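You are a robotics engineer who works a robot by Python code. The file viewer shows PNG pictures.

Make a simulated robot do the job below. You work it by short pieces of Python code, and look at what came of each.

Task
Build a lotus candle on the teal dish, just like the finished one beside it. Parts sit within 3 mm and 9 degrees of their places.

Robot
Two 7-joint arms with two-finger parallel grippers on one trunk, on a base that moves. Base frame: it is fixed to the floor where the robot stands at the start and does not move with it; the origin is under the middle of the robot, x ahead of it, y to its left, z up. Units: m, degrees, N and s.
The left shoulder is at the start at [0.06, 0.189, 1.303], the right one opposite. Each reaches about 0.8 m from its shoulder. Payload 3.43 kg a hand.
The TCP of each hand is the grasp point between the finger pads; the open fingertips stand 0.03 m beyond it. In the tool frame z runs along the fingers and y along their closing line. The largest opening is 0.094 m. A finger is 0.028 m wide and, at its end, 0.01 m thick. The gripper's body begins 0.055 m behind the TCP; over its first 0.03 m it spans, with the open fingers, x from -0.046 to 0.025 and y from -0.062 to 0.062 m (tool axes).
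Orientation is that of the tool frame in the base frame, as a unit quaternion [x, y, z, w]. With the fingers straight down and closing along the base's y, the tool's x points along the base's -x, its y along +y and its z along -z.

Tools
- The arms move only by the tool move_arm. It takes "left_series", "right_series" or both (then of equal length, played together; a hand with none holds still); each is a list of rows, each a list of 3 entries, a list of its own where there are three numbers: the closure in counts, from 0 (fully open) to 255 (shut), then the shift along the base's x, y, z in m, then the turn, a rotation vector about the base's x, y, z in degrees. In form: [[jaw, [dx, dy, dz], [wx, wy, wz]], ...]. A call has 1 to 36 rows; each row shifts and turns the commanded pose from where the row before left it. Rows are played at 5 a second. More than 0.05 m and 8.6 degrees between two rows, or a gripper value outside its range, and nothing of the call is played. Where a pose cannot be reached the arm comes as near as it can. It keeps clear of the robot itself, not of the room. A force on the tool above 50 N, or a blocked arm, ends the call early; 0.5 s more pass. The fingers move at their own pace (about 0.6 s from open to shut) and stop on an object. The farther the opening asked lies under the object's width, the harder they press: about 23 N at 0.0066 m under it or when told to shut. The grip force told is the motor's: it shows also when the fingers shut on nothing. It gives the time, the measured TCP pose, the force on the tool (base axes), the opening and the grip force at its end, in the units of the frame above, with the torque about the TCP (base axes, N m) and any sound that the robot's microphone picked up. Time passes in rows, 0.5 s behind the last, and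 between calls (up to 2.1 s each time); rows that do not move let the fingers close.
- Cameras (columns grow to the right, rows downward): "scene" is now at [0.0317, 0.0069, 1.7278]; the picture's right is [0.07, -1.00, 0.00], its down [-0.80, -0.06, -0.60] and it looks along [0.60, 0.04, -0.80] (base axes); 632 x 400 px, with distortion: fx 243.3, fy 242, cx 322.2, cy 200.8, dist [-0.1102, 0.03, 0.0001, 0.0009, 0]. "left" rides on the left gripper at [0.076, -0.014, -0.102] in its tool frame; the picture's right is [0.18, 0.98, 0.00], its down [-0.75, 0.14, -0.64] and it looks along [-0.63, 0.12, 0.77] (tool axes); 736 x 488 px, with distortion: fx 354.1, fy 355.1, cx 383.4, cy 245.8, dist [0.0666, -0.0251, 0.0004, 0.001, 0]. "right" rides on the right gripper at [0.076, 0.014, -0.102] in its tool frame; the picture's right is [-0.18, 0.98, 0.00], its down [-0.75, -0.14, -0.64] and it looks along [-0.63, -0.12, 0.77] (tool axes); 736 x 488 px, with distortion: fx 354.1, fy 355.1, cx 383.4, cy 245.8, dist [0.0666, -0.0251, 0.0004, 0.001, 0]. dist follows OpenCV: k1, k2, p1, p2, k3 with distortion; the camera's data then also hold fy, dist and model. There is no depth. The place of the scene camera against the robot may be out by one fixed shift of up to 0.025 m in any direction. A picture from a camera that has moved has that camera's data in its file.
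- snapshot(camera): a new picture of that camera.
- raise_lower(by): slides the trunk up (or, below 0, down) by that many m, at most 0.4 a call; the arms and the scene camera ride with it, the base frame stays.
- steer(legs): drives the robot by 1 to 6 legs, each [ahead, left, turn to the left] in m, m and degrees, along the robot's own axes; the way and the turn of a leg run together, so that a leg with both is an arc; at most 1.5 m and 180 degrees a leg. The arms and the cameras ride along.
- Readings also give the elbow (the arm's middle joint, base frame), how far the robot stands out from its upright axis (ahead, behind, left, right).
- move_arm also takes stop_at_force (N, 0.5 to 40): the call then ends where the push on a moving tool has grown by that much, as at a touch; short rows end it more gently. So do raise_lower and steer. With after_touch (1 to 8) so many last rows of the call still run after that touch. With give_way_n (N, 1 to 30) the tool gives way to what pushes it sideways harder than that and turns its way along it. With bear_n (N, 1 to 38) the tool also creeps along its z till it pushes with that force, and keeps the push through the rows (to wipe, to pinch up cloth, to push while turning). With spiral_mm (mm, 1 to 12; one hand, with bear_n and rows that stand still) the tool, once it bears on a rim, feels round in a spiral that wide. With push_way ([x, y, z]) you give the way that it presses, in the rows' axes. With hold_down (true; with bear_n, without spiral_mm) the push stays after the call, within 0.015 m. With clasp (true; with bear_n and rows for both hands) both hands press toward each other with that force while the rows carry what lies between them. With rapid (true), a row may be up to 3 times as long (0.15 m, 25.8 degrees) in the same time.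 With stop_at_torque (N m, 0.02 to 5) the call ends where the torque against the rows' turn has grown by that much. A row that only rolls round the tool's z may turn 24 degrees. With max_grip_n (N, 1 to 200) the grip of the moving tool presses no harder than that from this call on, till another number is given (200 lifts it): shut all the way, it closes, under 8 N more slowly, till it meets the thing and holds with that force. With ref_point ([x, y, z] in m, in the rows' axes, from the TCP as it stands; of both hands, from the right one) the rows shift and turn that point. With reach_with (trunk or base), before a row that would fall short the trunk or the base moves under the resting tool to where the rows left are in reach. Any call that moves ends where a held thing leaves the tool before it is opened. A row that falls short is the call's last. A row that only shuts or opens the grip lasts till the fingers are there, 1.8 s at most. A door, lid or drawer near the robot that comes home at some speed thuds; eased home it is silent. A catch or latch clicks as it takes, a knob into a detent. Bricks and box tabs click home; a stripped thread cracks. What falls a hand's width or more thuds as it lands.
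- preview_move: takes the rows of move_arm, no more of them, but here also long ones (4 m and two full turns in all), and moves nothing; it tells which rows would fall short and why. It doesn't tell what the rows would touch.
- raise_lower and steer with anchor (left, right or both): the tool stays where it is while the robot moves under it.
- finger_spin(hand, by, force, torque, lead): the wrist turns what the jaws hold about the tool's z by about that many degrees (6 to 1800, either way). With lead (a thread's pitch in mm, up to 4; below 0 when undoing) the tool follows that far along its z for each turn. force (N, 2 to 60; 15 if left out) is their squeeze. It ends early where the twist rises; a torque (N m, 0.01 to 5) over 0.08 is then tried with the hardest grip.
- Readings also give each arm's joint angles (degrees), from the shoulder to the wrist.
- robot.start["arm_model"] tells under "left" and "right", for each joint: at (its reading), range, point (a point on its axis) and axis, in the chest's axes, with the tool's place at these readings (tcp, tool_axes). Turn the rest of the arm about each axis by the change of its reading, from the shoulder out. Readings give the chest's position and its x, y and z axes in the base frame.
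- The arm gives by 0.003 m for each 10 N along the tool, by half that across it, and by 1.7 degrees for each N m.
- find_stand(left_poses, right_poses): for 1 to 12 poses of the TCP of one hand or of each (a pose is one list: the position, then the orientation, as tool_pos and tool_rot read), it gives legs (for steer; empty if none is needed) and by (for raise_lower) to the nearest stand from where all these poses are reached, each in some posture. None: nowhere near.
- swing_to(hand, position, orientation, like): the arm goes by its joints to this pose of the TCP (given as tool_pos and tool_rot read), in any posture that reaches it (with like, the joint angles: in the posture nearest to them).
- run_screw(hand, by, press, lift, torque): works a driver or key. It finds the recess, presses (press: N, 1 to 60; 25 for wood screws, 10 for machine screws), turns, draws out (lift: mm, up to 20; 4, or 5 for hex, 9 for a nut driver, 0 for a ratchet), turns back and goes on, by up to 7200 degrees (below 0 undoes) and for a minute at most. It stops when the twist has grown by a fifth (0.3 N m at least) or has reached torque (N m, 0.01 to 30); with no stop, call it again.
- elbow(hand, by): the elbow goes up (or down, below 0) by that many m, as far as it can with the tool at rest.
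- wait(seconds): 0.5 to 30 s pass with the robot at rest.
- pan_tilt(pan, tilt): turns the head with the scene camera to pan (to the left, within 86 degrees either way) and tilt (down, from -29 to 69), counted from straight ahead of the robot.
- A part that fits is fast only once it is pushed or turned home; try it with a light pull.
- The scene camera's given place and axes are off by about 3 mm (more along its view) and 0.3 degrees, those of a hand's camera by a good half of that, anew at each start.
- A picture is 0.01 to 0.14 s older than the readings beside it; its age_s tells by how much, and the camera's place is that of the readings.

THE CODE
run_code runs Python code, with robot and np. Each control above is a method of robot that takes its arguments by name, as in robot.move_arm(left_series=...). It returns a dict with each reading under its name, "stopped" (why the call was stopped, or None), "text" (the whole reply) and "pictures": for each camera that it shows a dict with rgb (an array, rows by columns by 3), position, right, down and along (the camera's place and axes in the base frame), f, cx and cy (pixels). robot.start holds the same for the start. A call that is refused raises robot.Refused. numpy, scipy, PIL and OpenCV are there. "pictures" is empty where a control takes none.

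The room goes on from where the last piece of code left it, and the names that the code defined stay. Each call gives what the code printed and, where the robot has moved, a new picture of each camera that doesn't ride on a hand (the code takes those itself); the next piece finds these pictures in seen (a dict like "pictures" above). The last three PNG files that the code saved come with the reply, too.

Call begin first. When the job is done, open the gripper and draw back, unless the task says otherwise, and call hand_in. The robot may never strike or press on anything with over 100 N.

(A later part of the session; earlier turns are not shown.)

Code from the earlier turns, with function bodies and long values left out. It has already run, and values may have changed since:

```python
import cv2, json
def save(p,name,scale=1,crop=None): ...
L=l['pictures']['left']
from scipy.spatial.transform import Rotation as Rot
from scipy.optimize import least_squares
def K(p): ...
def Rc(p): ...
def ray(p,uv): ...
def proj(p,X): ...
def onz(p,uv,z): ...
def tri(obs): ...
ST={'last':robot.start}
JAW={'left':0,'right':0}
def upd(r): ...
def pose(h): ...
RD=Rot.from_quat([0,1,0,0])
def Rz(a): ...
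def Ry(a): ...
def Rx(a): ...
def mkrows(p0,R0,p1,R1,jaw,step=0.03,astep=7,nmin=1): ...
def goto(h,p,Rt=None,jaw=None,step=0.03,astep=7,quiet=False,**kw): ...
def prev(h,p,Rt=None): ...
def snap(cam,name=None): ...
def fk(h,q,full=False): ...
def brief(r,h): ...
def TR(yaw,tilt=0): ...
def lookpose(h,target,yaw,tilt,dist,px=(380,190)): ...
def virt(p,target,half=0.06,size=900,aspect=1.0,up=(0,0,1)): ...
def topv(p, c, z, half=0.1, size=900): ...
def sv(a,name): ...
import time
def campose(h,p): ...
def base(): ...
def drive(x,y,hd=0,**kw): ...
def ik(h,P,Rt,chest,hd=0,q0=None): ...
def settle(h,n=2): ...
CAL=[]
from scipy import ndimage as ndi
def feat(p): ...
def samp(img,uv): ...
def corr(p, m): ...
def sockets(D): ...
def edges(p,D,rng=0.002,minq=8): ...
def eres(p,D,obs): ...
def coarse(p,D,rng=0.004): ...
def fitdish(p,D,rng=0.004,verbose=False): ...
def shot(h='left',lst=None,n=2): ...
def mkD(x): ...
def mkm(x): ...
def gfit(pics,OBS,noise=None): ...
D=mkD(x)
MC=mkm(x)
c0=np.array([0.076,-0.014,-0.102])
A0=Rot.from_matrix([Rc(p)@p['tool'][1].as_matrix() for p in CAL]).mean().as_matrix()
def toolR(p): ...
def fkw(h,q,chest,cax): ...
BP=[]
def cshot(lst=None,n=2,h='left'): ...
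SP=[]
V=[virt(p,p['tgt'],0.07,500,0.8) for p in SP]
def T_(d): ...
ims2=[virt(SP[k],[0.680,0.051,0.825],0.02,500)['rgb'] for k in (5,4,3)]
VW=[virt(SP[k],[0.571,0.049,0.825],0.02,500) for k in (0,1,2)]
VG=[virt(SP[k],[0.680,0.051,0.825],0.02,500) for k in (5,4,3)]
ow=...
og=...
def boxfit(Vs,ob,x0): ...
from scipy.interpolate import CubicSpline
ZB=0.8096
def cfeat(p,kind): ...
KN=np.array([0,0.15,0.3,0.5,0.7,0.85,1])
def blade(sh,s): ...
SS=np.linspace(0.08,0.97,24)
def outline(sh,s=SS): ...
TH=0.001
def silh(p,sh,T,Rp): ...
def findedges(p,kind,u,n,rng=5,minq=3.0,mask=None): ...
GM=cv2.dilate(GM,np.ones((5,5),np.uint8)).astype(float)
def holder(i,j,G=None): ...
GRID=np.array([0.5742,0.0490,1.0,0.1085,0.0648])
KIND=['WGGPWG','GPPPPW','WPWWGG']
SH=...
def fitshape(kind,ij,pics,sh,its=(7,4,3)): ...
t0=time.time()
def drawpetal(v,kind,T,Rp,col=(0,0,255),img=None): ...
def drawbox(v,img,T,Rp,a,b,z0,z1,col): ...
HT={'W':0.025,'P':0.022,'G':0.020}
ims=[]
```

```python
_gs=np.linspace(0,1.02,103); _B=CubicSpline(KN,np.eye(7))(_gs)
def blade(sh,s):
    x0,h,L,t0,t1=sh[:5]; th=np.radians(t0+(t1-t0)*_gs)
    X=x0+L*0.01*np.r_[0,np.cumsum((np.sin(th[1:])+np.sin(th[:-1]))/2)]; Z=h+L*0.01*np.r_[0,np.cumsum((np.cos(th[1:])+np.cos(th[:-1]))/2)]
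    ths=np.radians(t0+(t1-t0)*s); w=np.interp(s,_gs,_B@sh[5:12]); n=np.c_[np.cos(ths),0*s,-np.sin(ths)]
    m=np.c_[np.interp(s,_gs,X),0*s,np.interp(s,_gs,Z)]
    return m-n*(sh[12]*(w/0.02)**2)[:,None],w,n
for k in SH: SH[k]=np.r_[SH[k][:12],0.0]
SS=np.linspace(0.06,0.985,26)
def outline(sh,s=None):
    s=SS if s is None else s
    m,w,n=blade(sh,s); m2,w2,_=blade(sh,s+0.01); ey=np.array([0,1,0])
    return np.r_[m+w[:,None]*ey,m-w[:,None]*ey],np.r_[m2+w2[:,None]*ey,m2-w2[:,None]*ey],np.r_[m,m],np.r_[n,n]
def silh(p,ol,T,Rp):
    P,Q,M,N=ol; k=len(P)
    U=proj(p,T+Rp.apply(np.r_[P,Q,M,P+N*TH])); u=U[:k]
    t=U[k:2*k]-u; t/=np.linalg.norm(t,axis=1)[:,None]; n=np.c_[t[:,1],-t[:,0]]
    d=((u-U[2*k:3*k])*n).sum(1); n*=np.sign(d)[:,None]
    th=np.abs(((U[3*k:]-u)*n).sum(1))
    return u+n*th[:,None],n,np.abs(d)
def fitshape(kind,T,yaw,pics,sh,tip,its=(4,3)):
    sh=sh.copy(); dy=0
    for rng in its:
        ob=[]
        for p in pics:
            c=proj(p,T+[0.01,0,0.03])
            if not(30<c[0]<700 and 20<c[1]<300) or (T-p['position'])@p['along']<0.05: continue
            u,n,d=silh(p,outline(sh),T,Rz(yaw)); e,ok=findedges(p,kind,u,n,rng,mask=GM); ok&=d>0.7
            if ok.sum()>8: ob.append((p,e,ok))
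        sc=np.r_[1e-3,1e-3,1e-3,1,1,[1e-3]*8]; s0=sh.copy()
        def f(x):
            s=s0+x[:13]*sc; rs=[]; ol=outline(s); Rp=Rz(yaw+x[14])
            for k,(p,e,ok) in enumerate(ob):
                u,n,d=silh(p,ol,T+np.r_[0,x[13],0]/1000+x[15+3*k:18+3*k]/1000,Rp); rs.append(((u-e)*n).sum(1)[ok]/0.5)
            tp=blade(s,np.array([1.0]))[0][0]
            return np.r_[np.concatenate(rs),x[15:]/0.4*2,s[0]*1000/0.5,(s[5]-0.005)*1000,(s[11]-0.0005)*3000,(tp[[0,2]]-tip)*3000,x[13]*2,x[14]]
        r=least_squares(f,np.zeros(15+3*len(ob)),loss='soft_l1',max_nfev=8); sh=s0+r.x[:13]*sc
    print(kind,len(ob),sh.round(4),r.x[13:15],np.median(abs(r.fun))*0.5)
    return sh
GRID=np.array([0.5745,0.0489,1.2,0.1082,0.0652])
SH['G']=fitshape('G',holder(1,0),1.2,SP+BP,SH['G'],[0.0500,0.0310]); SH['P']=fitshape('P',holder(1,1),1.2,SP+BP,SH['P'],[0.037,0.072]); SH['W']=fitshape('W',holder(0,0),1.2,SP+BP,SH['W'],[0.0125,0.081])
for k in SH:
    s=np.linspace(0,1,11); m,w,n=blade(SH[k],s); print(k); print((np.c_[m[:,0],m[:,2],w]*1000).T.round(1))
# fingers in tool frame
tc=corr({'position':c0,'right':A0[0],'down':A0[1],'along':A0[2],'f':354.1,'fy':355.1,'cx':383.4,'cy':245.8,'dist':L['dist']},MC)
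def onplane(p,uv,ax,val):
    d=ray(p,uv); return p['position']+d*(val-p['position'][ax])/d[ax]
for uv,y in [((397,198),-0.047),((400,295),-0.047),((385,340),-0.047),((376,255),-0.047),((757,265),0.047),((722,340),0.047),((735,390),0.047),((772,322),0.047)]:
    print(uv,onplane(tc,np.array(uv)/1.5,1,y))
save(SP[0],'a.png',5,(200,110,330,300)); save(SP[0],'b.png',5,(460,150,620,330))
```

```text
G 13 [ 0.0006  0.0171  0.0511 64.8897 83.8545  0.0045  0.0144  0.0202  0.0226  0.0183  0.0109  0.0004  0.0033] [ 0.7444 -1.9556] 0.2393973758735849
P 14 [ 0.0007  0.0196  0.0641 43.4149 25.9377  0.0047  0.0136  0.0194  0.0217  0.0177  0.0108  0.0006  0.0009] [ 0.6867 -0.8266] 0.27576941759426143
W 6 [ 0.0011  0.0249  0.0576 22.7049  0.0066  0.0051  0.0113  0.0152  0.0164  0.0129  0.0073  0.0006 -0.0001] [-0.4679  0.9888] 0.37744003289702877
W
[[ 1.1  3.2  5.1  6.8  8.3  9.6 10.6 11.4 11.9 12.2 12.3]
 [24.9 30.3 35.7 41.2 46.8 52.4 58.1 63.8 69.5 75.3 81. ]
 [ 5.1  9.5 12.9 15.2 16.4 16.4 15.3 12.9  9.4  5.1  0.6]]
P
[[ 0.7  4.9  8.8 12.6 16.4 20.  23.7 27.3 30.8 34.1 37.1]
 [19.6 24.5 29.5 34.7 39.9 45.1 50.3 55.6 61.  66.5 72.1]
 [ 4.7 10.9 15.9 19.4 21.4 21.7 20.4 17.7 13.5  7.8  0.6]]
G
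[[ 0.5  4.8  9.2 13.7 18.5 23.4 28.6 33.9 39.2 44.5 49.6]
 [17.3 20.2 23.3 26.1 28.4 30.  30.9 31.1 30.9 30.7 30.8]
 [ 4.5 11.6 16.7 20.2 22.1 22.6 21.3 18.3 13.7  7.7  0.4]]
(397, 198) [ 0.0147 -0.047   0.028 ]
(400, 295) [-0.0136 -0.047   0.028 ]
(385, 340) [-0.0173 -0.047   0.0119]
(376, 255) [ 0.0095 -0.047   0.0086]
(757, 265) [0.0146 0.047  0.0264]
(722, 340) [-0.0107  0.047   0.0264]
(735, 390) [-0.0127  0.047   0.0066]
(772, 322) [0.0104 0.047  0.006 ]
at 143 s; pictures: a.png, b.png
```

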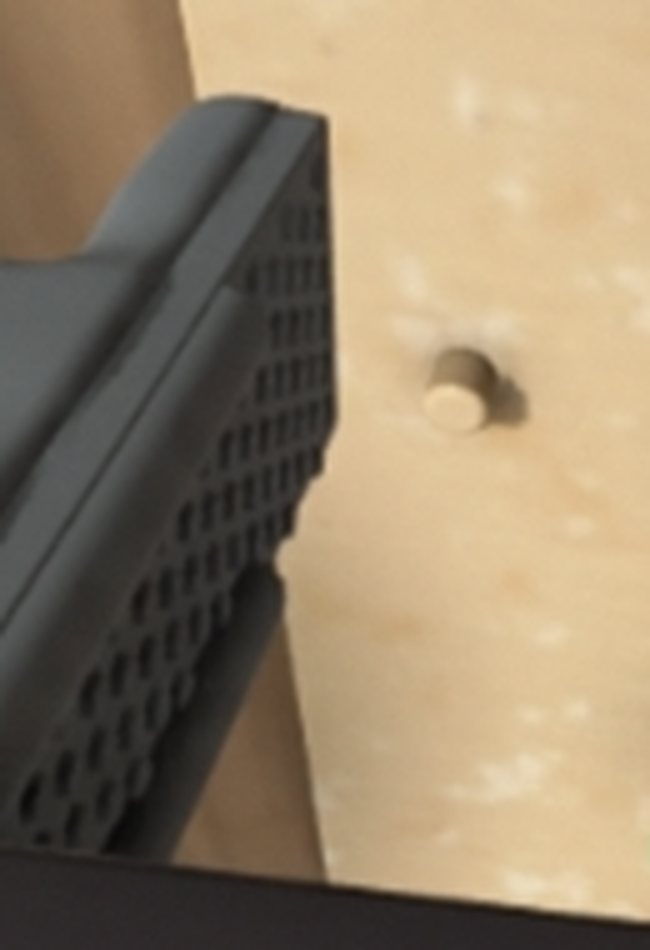

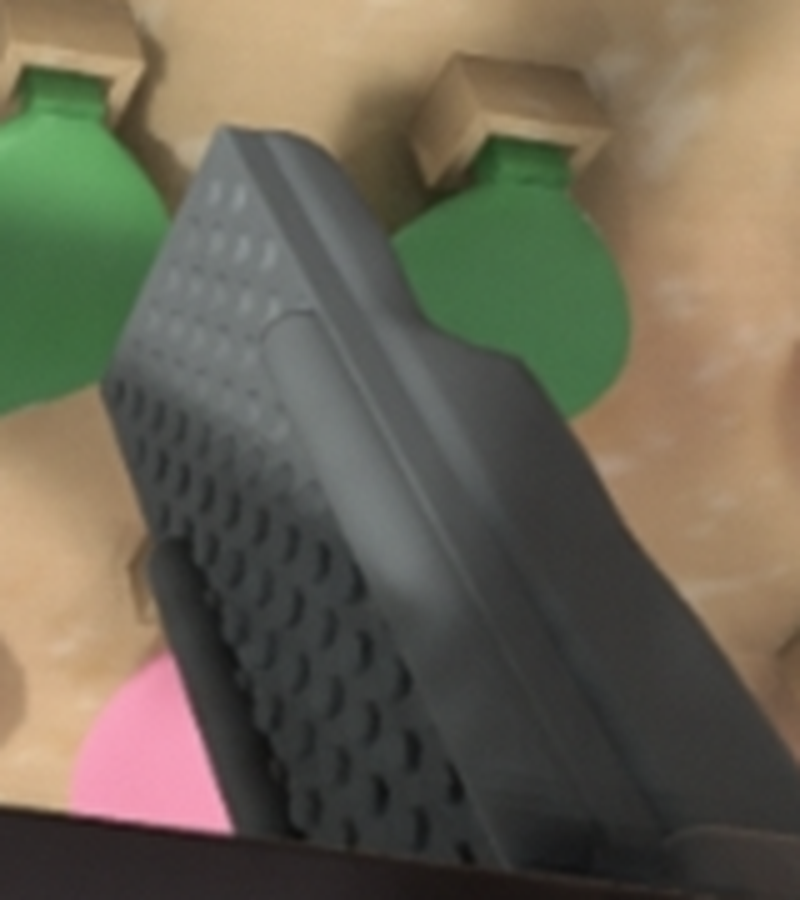

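```python
for uv in [(222,128),(300,138),(345,180),(425,322),(520,358),(640,545),(740,690)]:
    u=np.array(uv)/5+(460,150); print(uv,onplane(tc,u,0,0.014),onplane(tc,u,0,0.010))
goto('left',[0.64,0.05,1.0],TR(-90),astep=8)
goto('left',[0.66,-0.12,1.0],TR(-90),jaw=128)
# right hand looks to the left at the left gripper
Pr=np.array([0.64,-0.31,0.98]); Rr=TR(90,45)
q,e=ik('right',Pr,Rr,np.array(ST['last']['chest position']),q0=np.array([10,30,40,90,70,40,-140])); print(q,e)
print(robot.preview_move(right_series=mkrows(*pose('right'),Pr,Rr,0,0.05,8))['text'])
```

```text
(222, 128) [0.014  0.0478 0.0286] [0.01   0.0518 0.0371]
(300, 138) [0.014  0.0546 0.0291] [0.01   0.0591 0.0377]
(345, 180) [0.014  0.0564 0.0231] [0.01   0.061  0.0312]
(425, 322) [0.014  0.0558 0.0034] [0.01   0.0604 0.0103]
(520, 358) [0.014  0.0617 0.0006] [0.01   0.0667 0.0073]
(640, 545) [ 0.014   0.0613 -0.0188] [ 0.01    0.0663 -0.0134]
(740, 690) [ 0.014   0.0615 -0.0308] [ 0.01    0.0664 -0.0262]
left t 145.3 pos [0.6405 0.0483 1.001 ] F [0.2, -0.4, -0.9] w 0.094 g 0.1 J [5.3, 38.0, -4.1, 123.0, -0.8, 22.5, -94.1]  
left t 147.4 pos [ 0.6608 -0.1223  0.9983] F [-0.8, 0.2, -0.2] w 0.0469 g 0.1 J [-20.0, 43.3, -4.7, 111.7, 0.2, 29.8, -70.1]  
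[  14.3304   28.2078   42.318    88.2883   58.4536   53.4913 -154.0274] 0.24377933850587477
every row is in reach
at 147 s; pictures: scene
```

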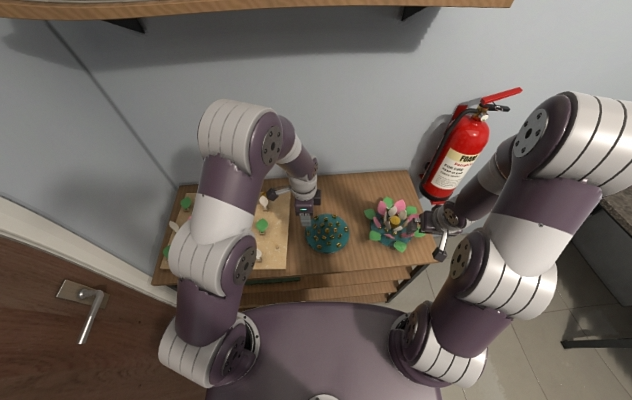

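```python
goto('right',[0.60,-0.38,1.04],TR(45,25),astep=8)
goto('right',Pr,Rr,astep=8)
pl=cshot(); pr=snap('right')
v=virt(pr,pl['T']+[0,0,0.01],0.08,1000); im=v['rgb'].copy()
for y in np.arange(-0.07,0.071,0.01):
    for z in np.arange(-0.06,0.031,0.01):
        u=proj(v,pl['T']+pl['R'].apply([-0.014,y,z])); cv2.circle(im,tuple(np.round(u).astype(int)),2,(255,0,0) if abs(y)>1e-6 and abs(z)>1e-6 else (0,255,0),-1)
sv(im,'a.png'); save(pl,'b.png',1.5); print(pl['w'])
```

```text
right t 149.5 pos [ 0.6014 -0.3803  1.0379] F [0.4, 0.0, 0.8] w 0.0941 g 0.0 J [17.1, 28.4, -8.7, 145.5, -95.9, -22.2, 36.6]  
right t 151.9 pos [ 0.6396 -0.3105  0.9805] F [0.2, 0.0, -0.1] w 0.0941 g 0.1 J [14.7, 52.9, -6.8, 119.9, -116.4, -50.0, 17.4]  
0.0469
at 152 s; pictures: scene, a.png, b.png
```

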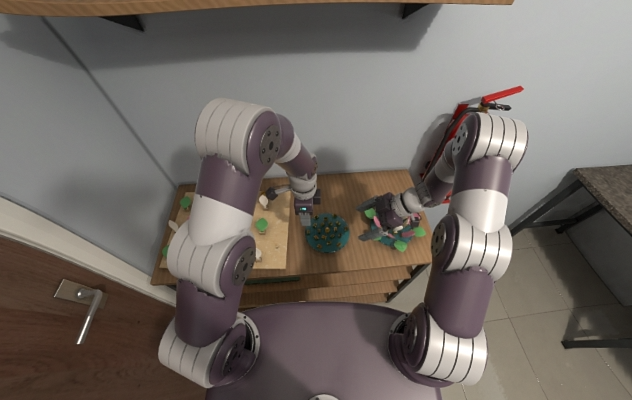

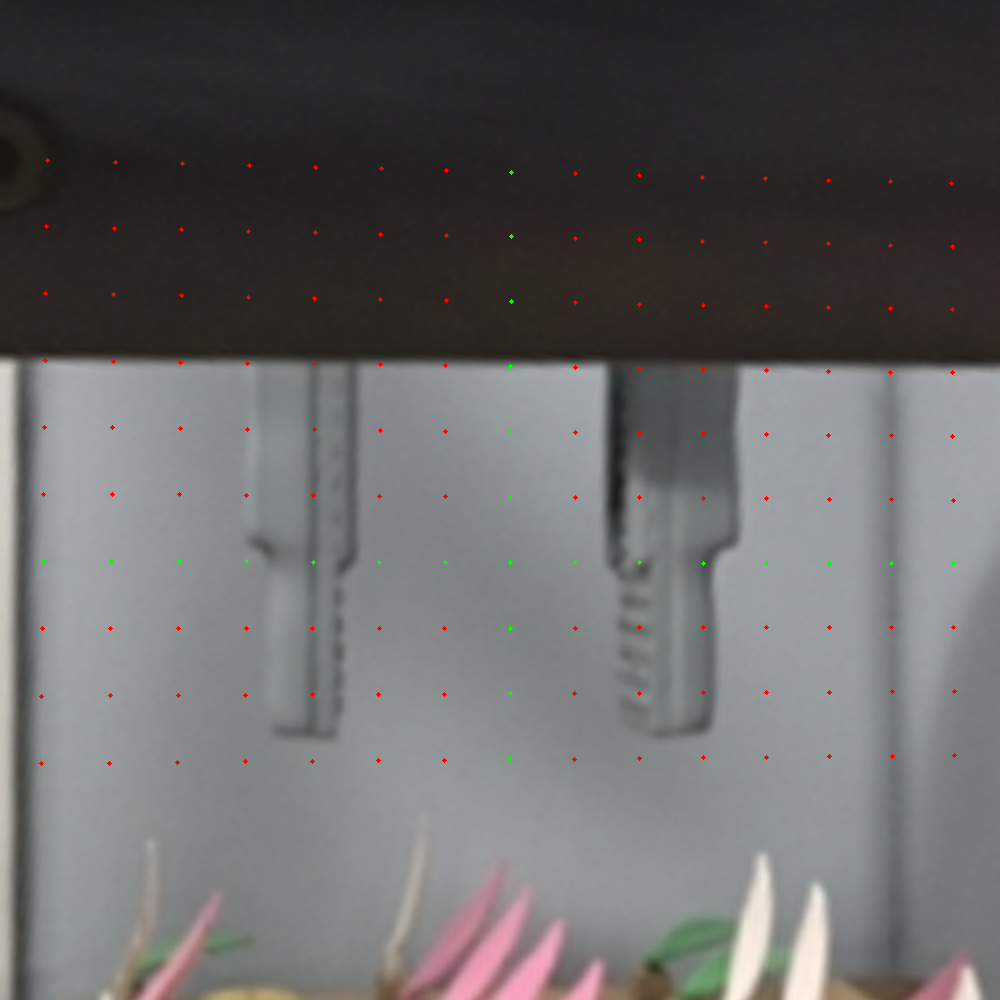

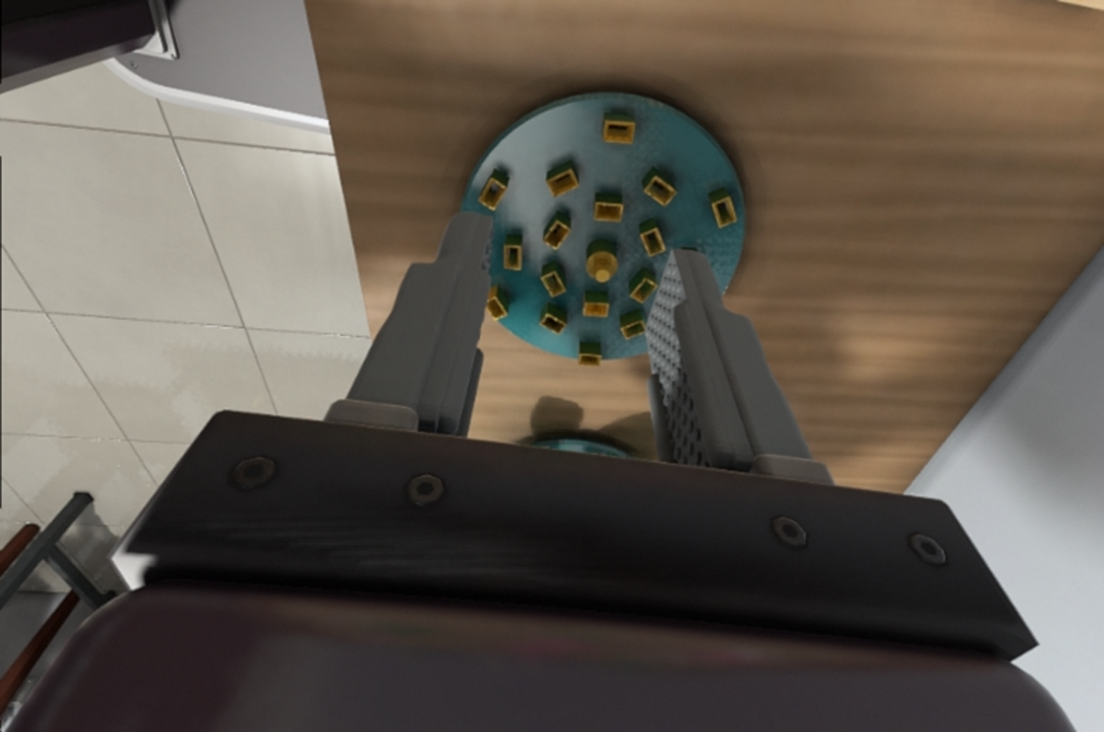

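```python
goto('right',[0.60,-0.45,1.06],TR(65,15),astep=8)
goto('left',[0.665,-0.165,0.91],TR(-45),jaw=0)
def rel(d,w=(0,0,0),n=1,h='left',still=0,**kw):
    rows=[[JAW[h],(np.array(d,float)/n).tolist(),(np.array(w,float)/n).tolist()]]*n+[[JAW[h],[0,0,0],[0,0,0]]]*still
    return upd(robot.move_arm(**{h+'_series':rows},**kw))
def vispos(p):
    # camera position from the dish (3 translations + yaw), orientation otherwise as given
    E,obs=fitdish(p,D,0.002)
    def f(x):
        q=dict(p); q['position']=p['position']+x[:3]/1000; G=dict(D); G['ph']=D['ph']+x[3]; return eres(q,G,obs)
    s=least_squares(f,np.zeros(4),loss='soft_l1',f_scale=0.15); return s.x
acc=np.zeros(3);first=None
for d in [(0,0,0),(0,0,0),(0.001,0,0),(0.001,0,0),(-0.001,0,0),(0,0.001,0),(0,-0.002,0),(0,0,-0.01),(0,0,-0.01),(0,0,0.01),(0.0005,0.0005,0),(-0.0005,-0.0005,0)]:
    rel(d); acc+=d; p=cshot(); x=vispos(p); Tv=p['T']+x[:3]/1000
    if first is None: first=Tv
    print(acc*1000,'vis-cmd',((Tv-first-acc)*1000).round(2),'vis-fused',x.round(2),p['chest'])
```

```text
right t 154.2 pos [ 0.6003 -0.4493  1.0579] F [0.1, -0.4, -0.6] w 0.0941 g 0.1 J [24.6, 29.0, -10.9, 133.0, -151.0, -32.3, 65.0]  
left t 156.1 pos [ 0.6647 -0.1612  0.9087] F [-0.3, 0.5, -0.3] w 0.0938 g 0.0 J [-24.8, 55.9, -0.9, 102.5, 0.1, 22.7, -20.3]  
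[0. 0. 0.] vis-cmd [0. 0. 0.] vis-fused [-0.47 -0.04  0.6  -0.07] [0.2269, -0.175, 1.1994]
[0. 0. 0.] vis-cmd [-0.02 -0.    0.  ] vis-fused [-0.48 -0.04  0.61 -0.07] [0.2269, -0.175, 1.1994]
[1. 0. 0.] vis-cmd [-0.13  0.08  0.16] vis-fused [-0.32 -0.11  0.07  0.01] [0.2268, -0.175, 1.1994]
[2. 0. 0.] vis-cmd [-0.14  0.26  0.36] vis-fused [-0.79  0.2  -0.32 -0.  ] [0.2268, -0.175, 1.1994]
[1. 0. 0.] vis-cmd [0.88 0.27 0.34] vis-fused [-0.79  0.22 -0.34 -0.01] [0.2269, -0.175, 1.1994]
[1. 1. 0.] vis-cmd [-0.37 -0.73  0.46] vis-fused [-0.79 -0.62 -0.09  0.02] [0.2269, -0.175, 1.1994]
[ 1. -1.  0.] vis-cmd [-0.28  0.44  0.82] vis-fused [-0.03 -0.28  0.29 -0.01] [0.2269, -0.175, 1.1994]
[  1.  -1. -10.] vis-cmd [0.79 0.68 0.73] vis-fused [-0.15  0.12  0.85 -0.03] [0.2269, -0.175, 1.1994]
[  1.  -1. -20.] vis-cmd [0.44 0.96 0.64] vis-fused [-0.33 -0.21  0.75  0.04] [0.2269, -0.175, 1.1994]
[  1.  -1. -10.] vis-cmd [ 0.54 -0.36  0.88] vis-fused [-0.65 -0.3   0.6   0.02] [0.227, -0.1744, 1.1993]
[  1.5  -0.5 -10. ] vis-cmd [ 0.76 -0.65  1.33] vis-fused [-0.5  -0.2   0.41  0.09] [0.2271, -0.1744, 1.1993]
[  1.  -1. -10.] vis-cmd [ 0.28 -0.89  1.38] vis-fused [-0.08 -0.31  0.23 -0.01] [0.2271, -0.1744, 1.1993]
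at 168 s; pictures: scene
```

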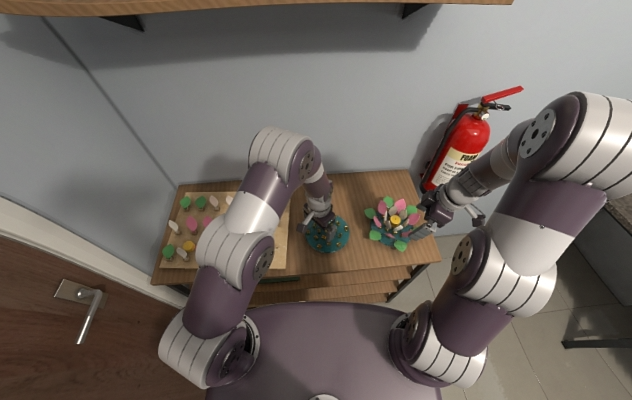

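```python
BM=np.zeros((488,736),np.uint8)
cv2.fillPoly(BM,[np.round(np.array([(215,406),(950,494),(1104,650),(1104,732),(0,732),(100,550)])/1.5).astype(np.int32)],1); BM=cv2.dilate(BM,np.ones((5,5),np.uint8)).astype(float)
def occluded(p,X,m=0.0006):
    # X world points; finger boxes in tool frame
    Ri=p['R'].inv(); o=Ri.apply(p['position']-p['T']); Y=Ri.apply(X-p['T']); h=p['w']/2
    t=np.linspace(0.3,0.985,60)[None,:,None]; Q=o+(Y-o)[:,None,:]*t
    ax=np.abs(Q[...,0])<0.0145+m; ay=np.abs(Q[...,1]); z=Q[...,2]
    return (ax&(((z<0.030+m)&(ay>h+0.001-m)&(ay<h+0.012+m))|((z<0.004)&(ay>h-0.0032-m)&(ay<h+0.018+m)))).any(1)
PINCH={'G':np.array([0.0225,0,0.0297]),'P':np.array([0.0190,0,0.0437]),'W':np.array([0.0118,0,0.068])}
OL={k:outline(SH[k]) for k in SH}
def fitpetal(p,kind,T,Rp,sig=(3,3,0.3,0.7,1.0,3),piv=np.zeros(3),its=(7,4,2.5),extra=None,verbose=True):
    x=np.zeros(6); sig=np.array(sig,float); ol=OL[kind]
    def mk(x):
        R2=Rp*Rot.from_rotvec(x[3:],degrees=True); return T+Rp.apply(piv+x[:3]/1000)-R2.apply(piv),R2
    for rng in its:
        T1,R1=mk(x); u,n,d=silh(p,ol,T1,R1); e,ok=findedges(p,kind,u,n,rng,mask=BM)
        ok&=(d>0.7)&~occluded(p,T1+R1.apply(ol[0]))
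        def f(x):
            T1,R1=mk(x); u,n,d=silh(p,ol,T1,R1); r=((u-e)*n).sum(1)[ok]/0.6
            r=np.sign(r)*np.sqrt(2*(np.sqrt(1+r*r)-1))*0.6
            return np.r_[r,x/sig] if extra is None else np.r_[r,x/sig,extra(T1,R1)]
        s=least_squares(f,x); x=s.x
    if verbose: print('fit',kind,x.round(2),'n',ok.sum(),'mad %.2f'%np.median(abs(s.fun[:max(1,ok.sum())])))
    return mk(x)+(x,ok.sum())
def yawof(Rp):
    v=Rp.apply([1,0,0]); return np.degrees(np.arctan2(v[1],v[0]))
def jawfor(w): return int(round(255*(1-w/0.094)))
def precise(P,Rt,tol=0.0007,n=3,p=None,verbose=False):
    for k in range(n+1):
        if p is None: p=cshot()
        d=np.asarray(P)-p['T']; w=(Rt*p['R'].inv()).as_rotvec(degrees=True)
        if verbose: print('  err',(d*1000).round(1),w.round(2))
        if (np.linalg.norm(d)<tol and np.linalg.norm(w)<0.5) or k==n: return p
        rel(d,w,n=int(max(1,np.ceil(np.linalg.norm(d)/0.015),np.ceil(np.linalg.norm(w)/5)))); p=None
def show(p,kind,T,Rp,half=0.045,size=600,extra=None):
    v=virt(p,T+Rp.apply([0.012,0,0.025]),half,size); im=drawpetal(v,kind,T,Rp)
    if extra: extra(v,im)
    return np.hstack([v['rgb'],im])
kind='G'; T0=holder(1,0); R0=Rz(1.2)
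goto('left',[0.68,-0.12,0.96],TR(-20),quiet=True)
goto('left',T0+R0.apply([0.0225,0,0.125]),TR(1.2),jaw=jawfor(0.053))
p=cshot(); T1,R1,x,n=fitpetal(p,kind,T0,R0); sv(show(p,kind,T1,R1),'a.png'); print(T1,yawof(R1),p['w'])
```

```text
left t 171.8 pos [0.7032 0.0497 0.9314] F [0.1, -0.1, 0.3] w 0.0533 g 0.1 J [4.8, 51.2, 1.2, 102.7, -0.1, 24.6, -3.6]  
fit G [ 0.6   0.38  0.26  0.3  -1.08 -0.74] n 52 mad 0.42
[0.6833 0.0516 0.8099] 0.4554931024033449 0.0533
at 172 s; pictures: scene, a.png
```

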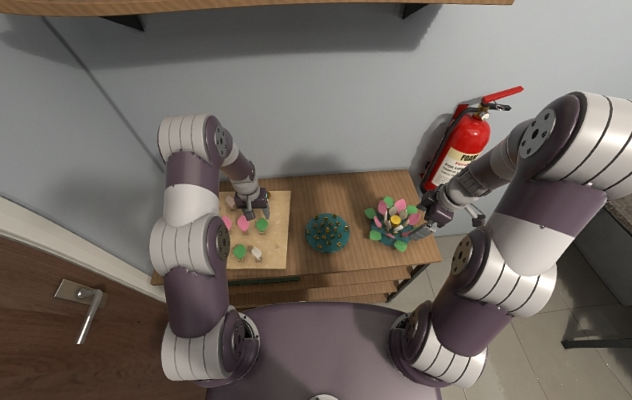

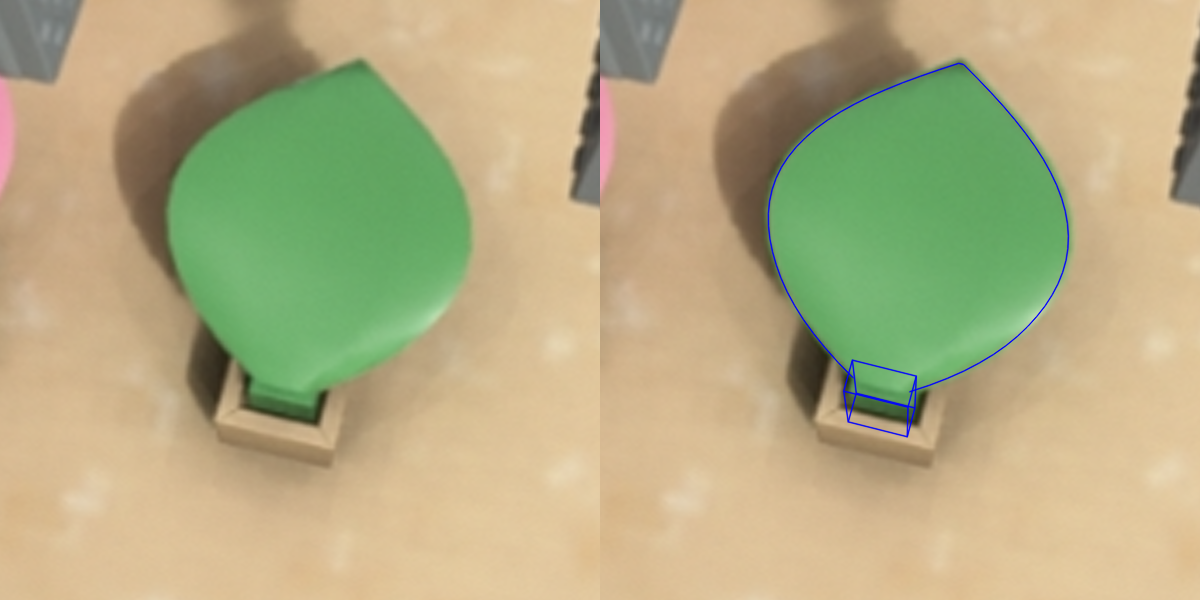

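```python
yw=0.5
Pg=T1+R1.apply([0.0225,0,0.049])
p=precise(Pg+[0,0,0.05],TR(yw),verbose=True,p=p)
r=rel([0,0,-0.05],n=5,stop_at_force=3); brief(r,'left')
p=cshot(); T1,R1,x,n=fitpetal(p,kind,T0,R0); sv(show(p,kind,T1,R1),'a.png')
def intool(p,T,Rp):
    # petal in a frame at the TCP with x forward (tool -x), z up (tool -z)
    F=p['R']*RD.inv(); return F.inv().apply(T-p['T']),F.inv()*Rp
t,Rr_=intool(p,T1,R1); print(t*1000,Rr_.as_rotvec(degrees=True),(t+Rr_.apply(PINCH[kind]))*1000)
save(p,'b.png',1.5)
```

```text
err [  2.1   2.4 -22.2] [-0.11  0.22 -0.53]
  err [ 1.1 -2.1 -0.3] [-0.15 -0.32 -0.51]
  err [-1.1 -0.2 -0.1] [ 0.45 -0.13  0.19]
  err [-0.7  0.5  0.4] [-0.16  0.26  0.22]
left t 178.2 pos [0.7042 0.0508 0.8605] F [0.3, -0.2, -0.1] w 0.0533 g 0.1 J [5.0, 61.0, 4.1, 96.1, -0.3, 18.4, -4.4]  
fit G [-0.19  0.6   0.27  0.16 -0.86 -1.  ] n 51 mad 0.28
[-21.8151   1.2007 -50.9937] [ 0.0139 -0.5243 -0.0295] [  0.4122   1.1819 -21.089 ]
at 179 s; pictures: scene, a.png, b.png
```

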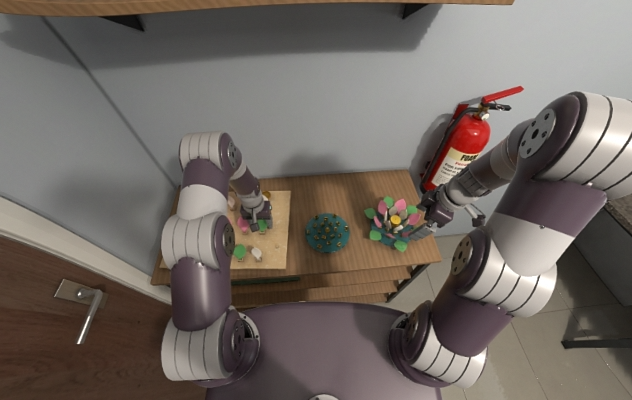

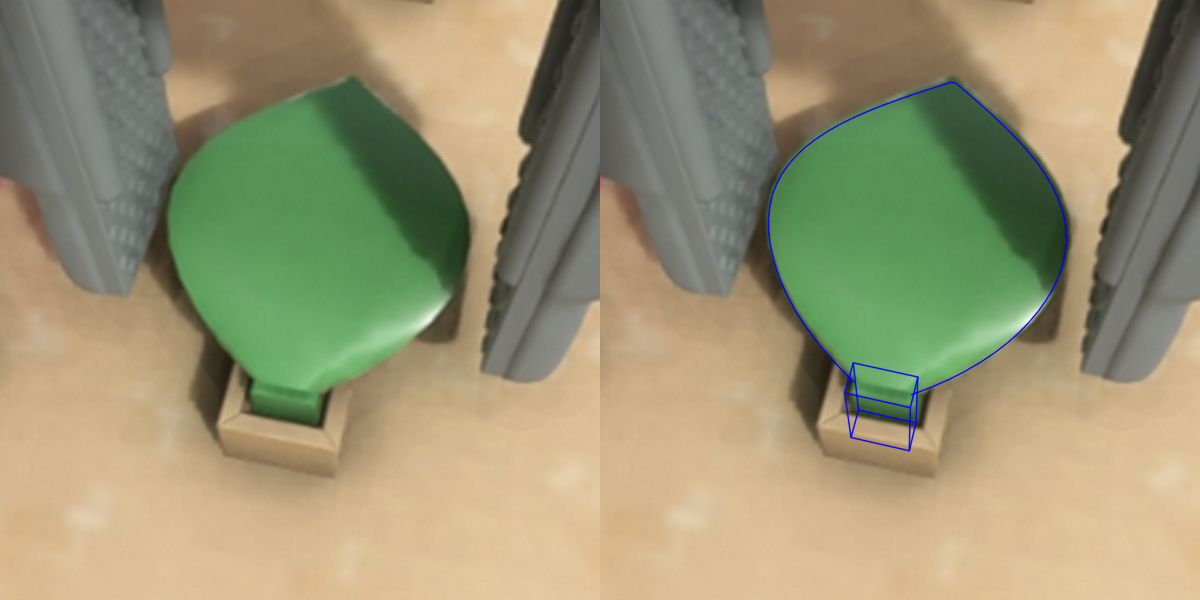

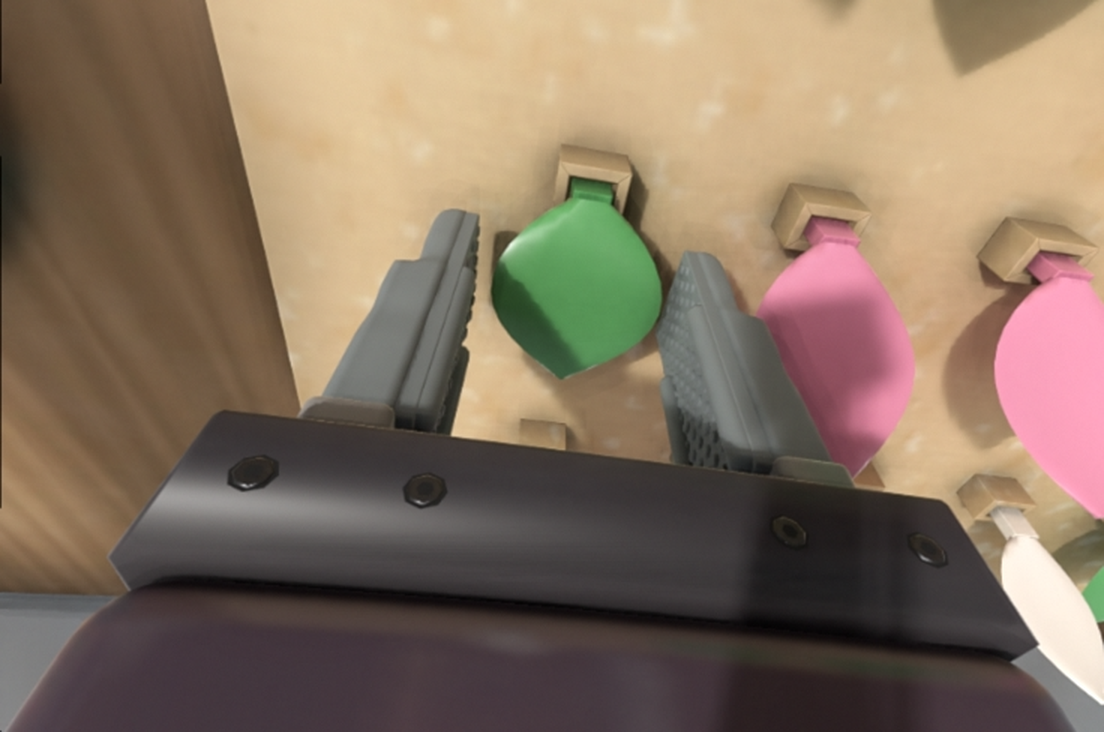

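```python
rel([0,0.0011,-0.001]); p=cshot(); T1,R1,x,n=fitpetal(p,kind,T0,R0); t,Rr_=intool(p,T1,R1); print(t*1000,Rr_.as_rotvec(degrees=True),(t+Rr_.apply(PINCH[kind]))*1000)
def grip(j,f=None,n=2):
    JAW['left']=j; kw={'max_grip_n':f} if f else {}
    return upd(robot.move_arm(left_series=[[j,[0,0,0],[0,0,0]]]*n,**kw))
r=grip(255,6); brief(r,'left')
r=grip(255,15); brief(r,'left')
p=cshot(); T1,R1,x,n=fitpetal(p,kind,T0,R0); t,Rr_=intool(p,T1,R1); print(t*1000,Rr_.as_rotvec(degrees=True),(t+Rr_.apply(PINCH[kind]))*1000)
brief(ST['last'],'left'); print(ST['last']['left_wrist_torque'])
sv(show(p,kind,T1,R1),'a.png')
```

```text
fit G [-0.31  0.36  0.23  0.05 -0.73 -1.05] n 52 mad 0.25
[-22.7041   0.0555 -49.6905] [-0.088  -0.4585 -0.094 ] [ -0.4425   0.0646 -19.8114]
left t 181.1 pos [0.7057 0.0521 0.8602] F [0.3, -1.4, 0.6] w 0.0453 g 5.3 J [5.1, 61.3, 4.0, 95.7, -0.3, 18.8, -4.5]  
left t 181.6 pos [0.7058 0.0521 0.86  ] F [0.4, 0.3, -0.2] w 0.0446 g 13.5 J [5.1, 61.3, 4.0, 95.6, -0.4, 18.8, -4.4]  
fit G [-0.28  0.47  0.08  0.02 -0.5  -0.9 ] n 44 mad 0.30
[-22.3096   0.4156 -50.2177] [-0.0966 -0.4872  0.0377] [ -0.063    0.4805 -20.3275]
left t 182.1 pos [0.7057 0.052  0.8601] F [0.6, 0.6, 0.2] w 0.0446 g 13.7 J [5.1, 61.3, 4.0, 95.7, -0.4, 18.8, -4.4]  
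[0.03, 0.0, -0.02]
at 182 s; pictures: scene, a.png
```

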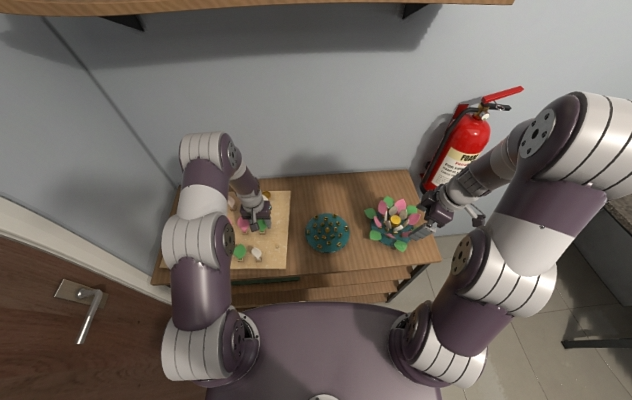

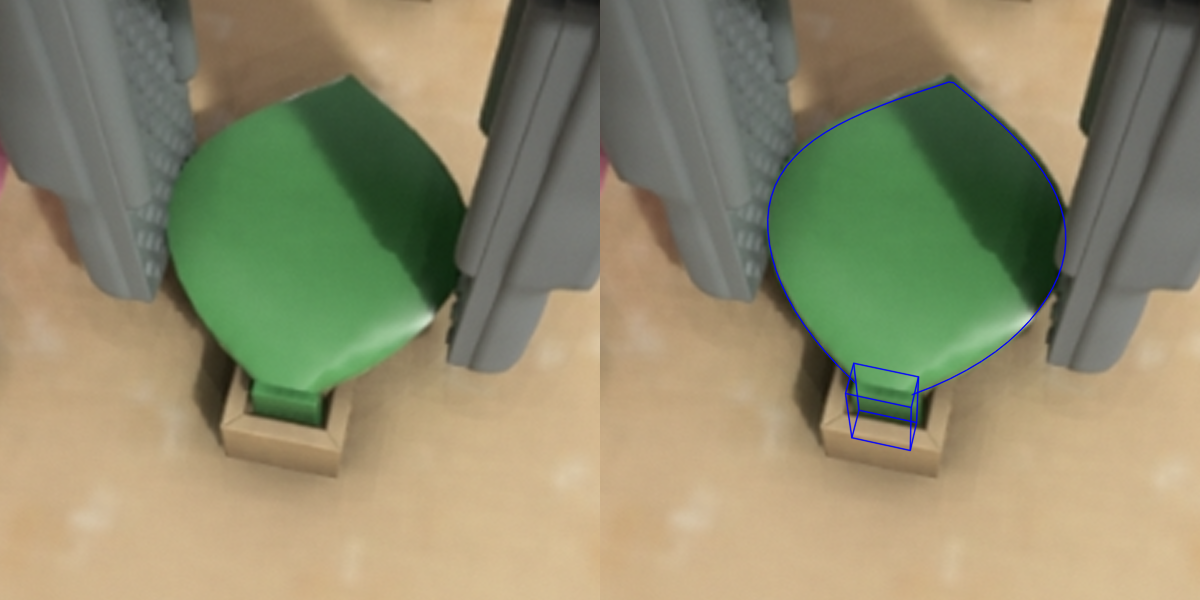

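```python
HOLD=(t.copy(),Rr_)
def fromtool(p,t,Rr_):
    F=p['R']*RD.inv(); return p['T']+F.apply(t),F*Rr_
def inhand(p,kind,hold,verbose=True):
    T,Rp=fromtool(p,*hold)
    T1,R1,x,n=fitpetal(p,kind,T,Rp,sig=(0.5,0.7,0.3,2,6,3),piv=PINCH[kind],verbose=verbose)
    t,Rr_=intool(p,T1,R1)
    if verbose: print('inhand',(t*1000).round(2),Rr_.as_rotvec(degrees=True).round(2))
    return (t,Rr_),T1,R1
for dz in (0.006,0.006,0.018):
    r=rel([0,0,dz],n=3,stop_at_force=6); brief(r,'left')
    p=cshot(); h2,T1,R1=inhand(p,kind,HOLD)
sv(show(p,kind,T1,R1),'a.png')
sv(virt(p,T1+[0,0,0.008],0.015,700)['rgb'],'b.png')
```

```text
left t 183.1 pos [0.7064 0.053  0.8658] F [-1.0, -3.0, -2.4] w 0.0446 g 13.2 J [5.3, 60.6, 3.8, 96.0, 0.1, 19.6, -5.0]  
fit G [ 0.11 -0.02  0.02 -0.08  0.32  0.21] n 45 mad 0.23
inhand [-22.37   0.27 -50.07] [-0.18 -0.17  0.25]
left t 184.7 pos [0.7054 0.0531 0.871 ] F [-1.1, -3.3, -1.1] w 0.0446 g 13.4 J [5.3, 59.7, 3.8, 96.6, 0.2, 20.0, -5.1]  
fit G [ 0.14 -0.06 -0.04 -0.31  0.01  0.5 ] n 44 mad 0.16
inhand [-22.18   0.   -50.24] [-0.4  -0.47  0.53]
left t 186.6 pos [0.7071 0.0526 0.8907] F [1.0, 0.1, 0.0] w 0.0446 g 13.8 J [5.1, 56.9, 3.4, 98.0, -0.3, 21.6, -4.5]  
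fit G [ 0.29 -0.09 -0.08 -0.22  0.43  0.57] n 44 mad 0.18
inhand [-22.24  -0.02 -50.12] [-0.32 -0.05  0.61]
at 187 s; pictures: scene, a.png, b.png
```

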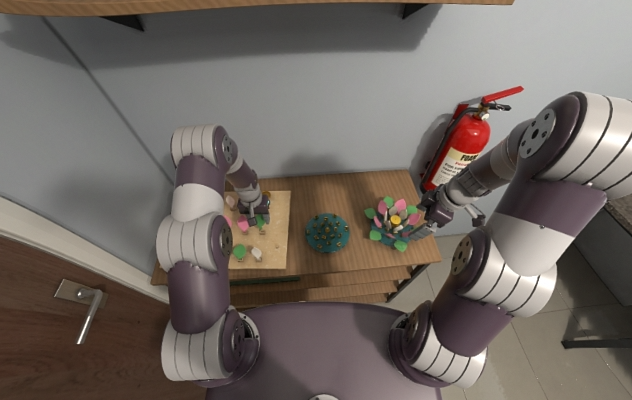

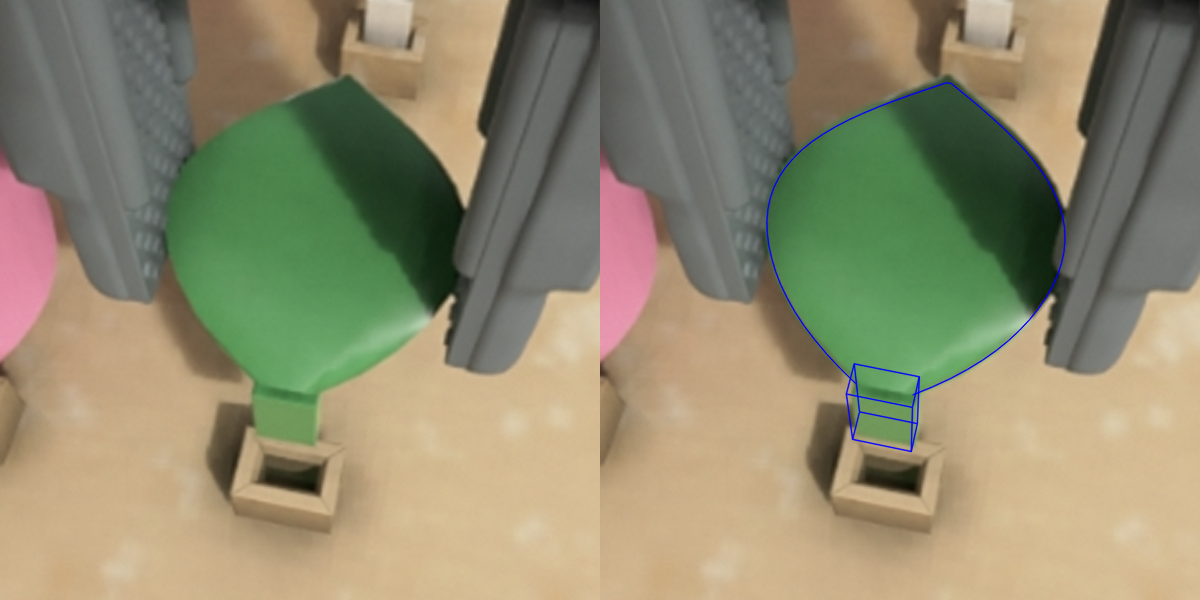

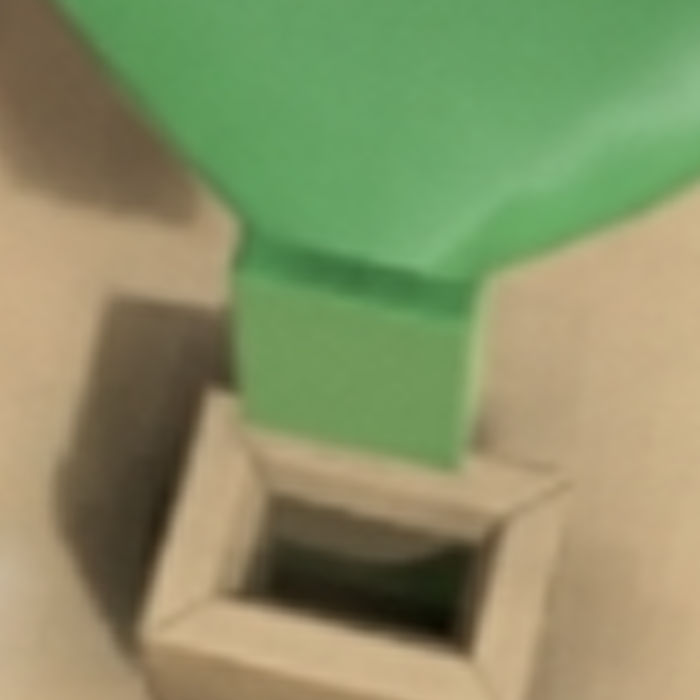

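```python
TA,TB=0.0025,0.005
def fittab(p,kind,T,Rp,verbose=True):
    # silhouette of the tab: bottom edge of the face toward the camera, and both sides
    cl=Rp.inv().apply(p['position']-T); ey=np.array([0,1.,0]); ez=np.array([0,0,1.])
    P=[];Q=[];M=[]
    for y in np.linspace(-0.0035,0.0035,7): P.append([-TA,y,0]);Q.append([-TA,y+.001,0]);M.append([-TA,y,0.005])
    for z in np.linspace(0.003,0.013,5):
        for sg in (-1,1):
            xx=TA if sg*cl[1]>TB else -TA
            P.append([xx,sg*TB,z]);Q.append([xx,sg*TB,z+.001]);M.append([xx,0,z])
    ol=(np.array(P),np.array(Q),np.array(M),np.zeros((len(P),3))); x=np.zeros(2)
    for rng in (4,2.5):
        u,n,d=silh(p,ol,T+Rp.apply([x[0]/1000,x[1]/1000,0]),Rp); e,ok=findedges(p,kind,u,n,rng)
        def f(x):
            u,n,d=silh(p,ol,T+Rp.apply([x[0]/1000,x[1]/1000,0]),Rp); return np.r_[((u-e)*n).sum(1)[ok],x*0.2]
        s=least_squares(f,x,loss='soft_l1',f_scale=0.4); x=s.x
    if verbose: print('tab shift',x.round(2),ok[:7].sum(),ok[7:].sum(),'mad %.2f'%np.median(abs(s.fun)))
    return T+Rp.apply([x[0]/1000,x[1]/1000,0])
T2=fittab(p,kind,T1,R1); HOLD=h2; TAB=intool(p,T2,R1); print(TAB[0]*1000)
def sock(D,ring,k):
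    c,u,v,a,_=sockets(D)[ring*6+k]; return c,a
def vismask(p,D,obs,held=None):
    # keep only edges not hidden by the gripper or by known petals
    X=onz(p,np.array([o[2] for o in obs]),D['z']).reshape(-1,3); uv=np.array([o[2] for o in obs])
    m=BM.astype(np.uint8).copy()
    for kd,T,Rp in PLACED(D)+([held] if held else []):
        P=outline(SH[kd],np.linspace(0,1,20))[0]; P=np.r_[P[:20],P[20:][::-1]]; W=T+Rp.apply(P)
        if ((W-p['position'])@p['along']).min()<0.03 or np.abs((W-p['position'])@p['down']/((W-p['position'])@p['along'])).max()>1.5: continue
        cv2.fillPoly(m,[np.round(proj(p,W)).astype(np.int32)],1)
        B=np.array([[sx*TA,sy*TB,z] for sx in(-1,1) for sy in(-1,1) for z in (max(0,D['z']-T[2]),HT[kd])])
        cv2.fillPoly(m,[cv2.convexHull(np.round(proj(p,T+Rp.apply(B))).astype(np.int32))],1)
    m=cv2.dilate(m,np.ones((5,5),np.uint8)).astype(float)
    ok=(samp(m,uv)<0.1)&~occluded(p,X,0.002)
    return [o for o,k in zip(obs,ok) if k]
DONE={}
ZD=0.8133
def PLACED(D):
    out=[]
    for (ring,k),kd in DONE.items():
        c,a=sock(D,ring,k); out.append((kd,np.r_[c[:2],ZD],Rz(a)))
    return out
def locdish(p,D,held=None,rng=(0.0024,0.0014),sph=0.3,verbose=True):
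    E=dict(D); x=np.zeros(3)
    def mk(x):
        G=dict(D);G['c']=[D['c'][0]+x[0]/1000,D['c'][1]+x[1]/1000];G['ph']=D['ph']+x[2];return G
    for rg in rng:
        obs=vismask(p,E,edges(p,E,rg),held)
        s=least_squares(lambda x:np.r_[eres(p,mk(x),obs),x[:2]*0.02,x[2]*0.15/sph],x,loss='soft_l1',f_scale=0.15); x=s.x; E=mk(x)
    if verbose: print('dish',x.round(2),'n',len(obs),'mad %.2f'%np.median(abs(s.fun[:-3])))
    return E,obs
def drawsock(v,im,E):
    for c,u,vv,a,ring in sockets(E): drawbox(v,im,c,Rz(a),E['a'],E['b'],0,0,(255,0,0))
def toolfor(Tp,yaw,hold,upright=True):
    # tool pose that puts the held petal's tab bottom at Tp, upright with the given yaw
    t,Rr_=hold; F=Rz(yaw)*Rr_.inv() if upright else Rz(yaw-yawof(Rr_)); return np.asarray(Tp)-F.apply(t),F*RD
def travel(P,Rt,zs=0.965,via=None):
    cur,Rc_=pose('left')
    if cur[2]<zs-0.005: goto('left',[cur[0],cur[1],zs],quiet=True)
    if via is not None: goto('left',[(cur[0]+P[0])/2,(cur[1]+P[1])/2,zs],TR(via),astep=8,quiet=True)
    r=goto('left',[P[0],P[1],zs],Rt,astep=8); return r
ring,k=2,0
c,az=sock(D,ring,k); print(c,az)
P,Rt=toolfor(c+[0,0,0.02],az,TAB)
travel(P,Rt); p=cshot(); E,obs=locdish(p,D,(kind,)+fromtool(p,*TAB))
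goto('left',P,Rt,step=0.02); p=cshot()
h2,T1,R1=inhand(p,kind,HOLD); T2=fittab(p,kind,T1,R1)
E,obs=locdish(p,D,(kind,T2,R1)); c,az=sock(E,ring,k); print('err',(c-T2)*1000,az-yawof(R1))
sv(show(p,kind,T2,R1,half=0.06,extra=lambda v,im:drawsock(v,im,E)),'a.png'); save(p,'b.png',1.5)
```

```text
tab shift [ 0.99 -0.02] 7 10 mad 0.20
[-21.2505  -0.0301 -50.1196]
[ 0.746  -0.1509  0.8273] 36.036145219059684
left t 190.0 pos [ 0.7656 -0.1378  0.9645] F [0.0, 1.2, -0.2] w 0.0446 g 13.2 J [-17.6, 59.7, -3.6, 79.1, -0.2, 45.1, 53.5]  
dish [0.26 0.01 0.28] n 8 mad 0.07
left t 191.9 pos [ 0.7622 -0.1402  0.8981] F [0.1, -0.3, 0.4] w 0.0446 g 13.5 J [-18.2, 66.7, -0.7, 75.9, -0.5, 38.0, 54.3]  
fit G [-0.13 -0.14  0.04 -0.67 -1.45  0.03] n 44 mad 0.26
inhand [-21.6   -0.52 -50.64] [-0.98 -1.51  0.65]
tab shift [-1.69 -0.11] 7 10 mad 0.40
dish [1.03 0.11 0.05] n 15 mad 0.19
err [  3.2157   4.6585 -19.4175] -0.11710303663348043
at 192 s; pictures: scene, a.png, b.png
```

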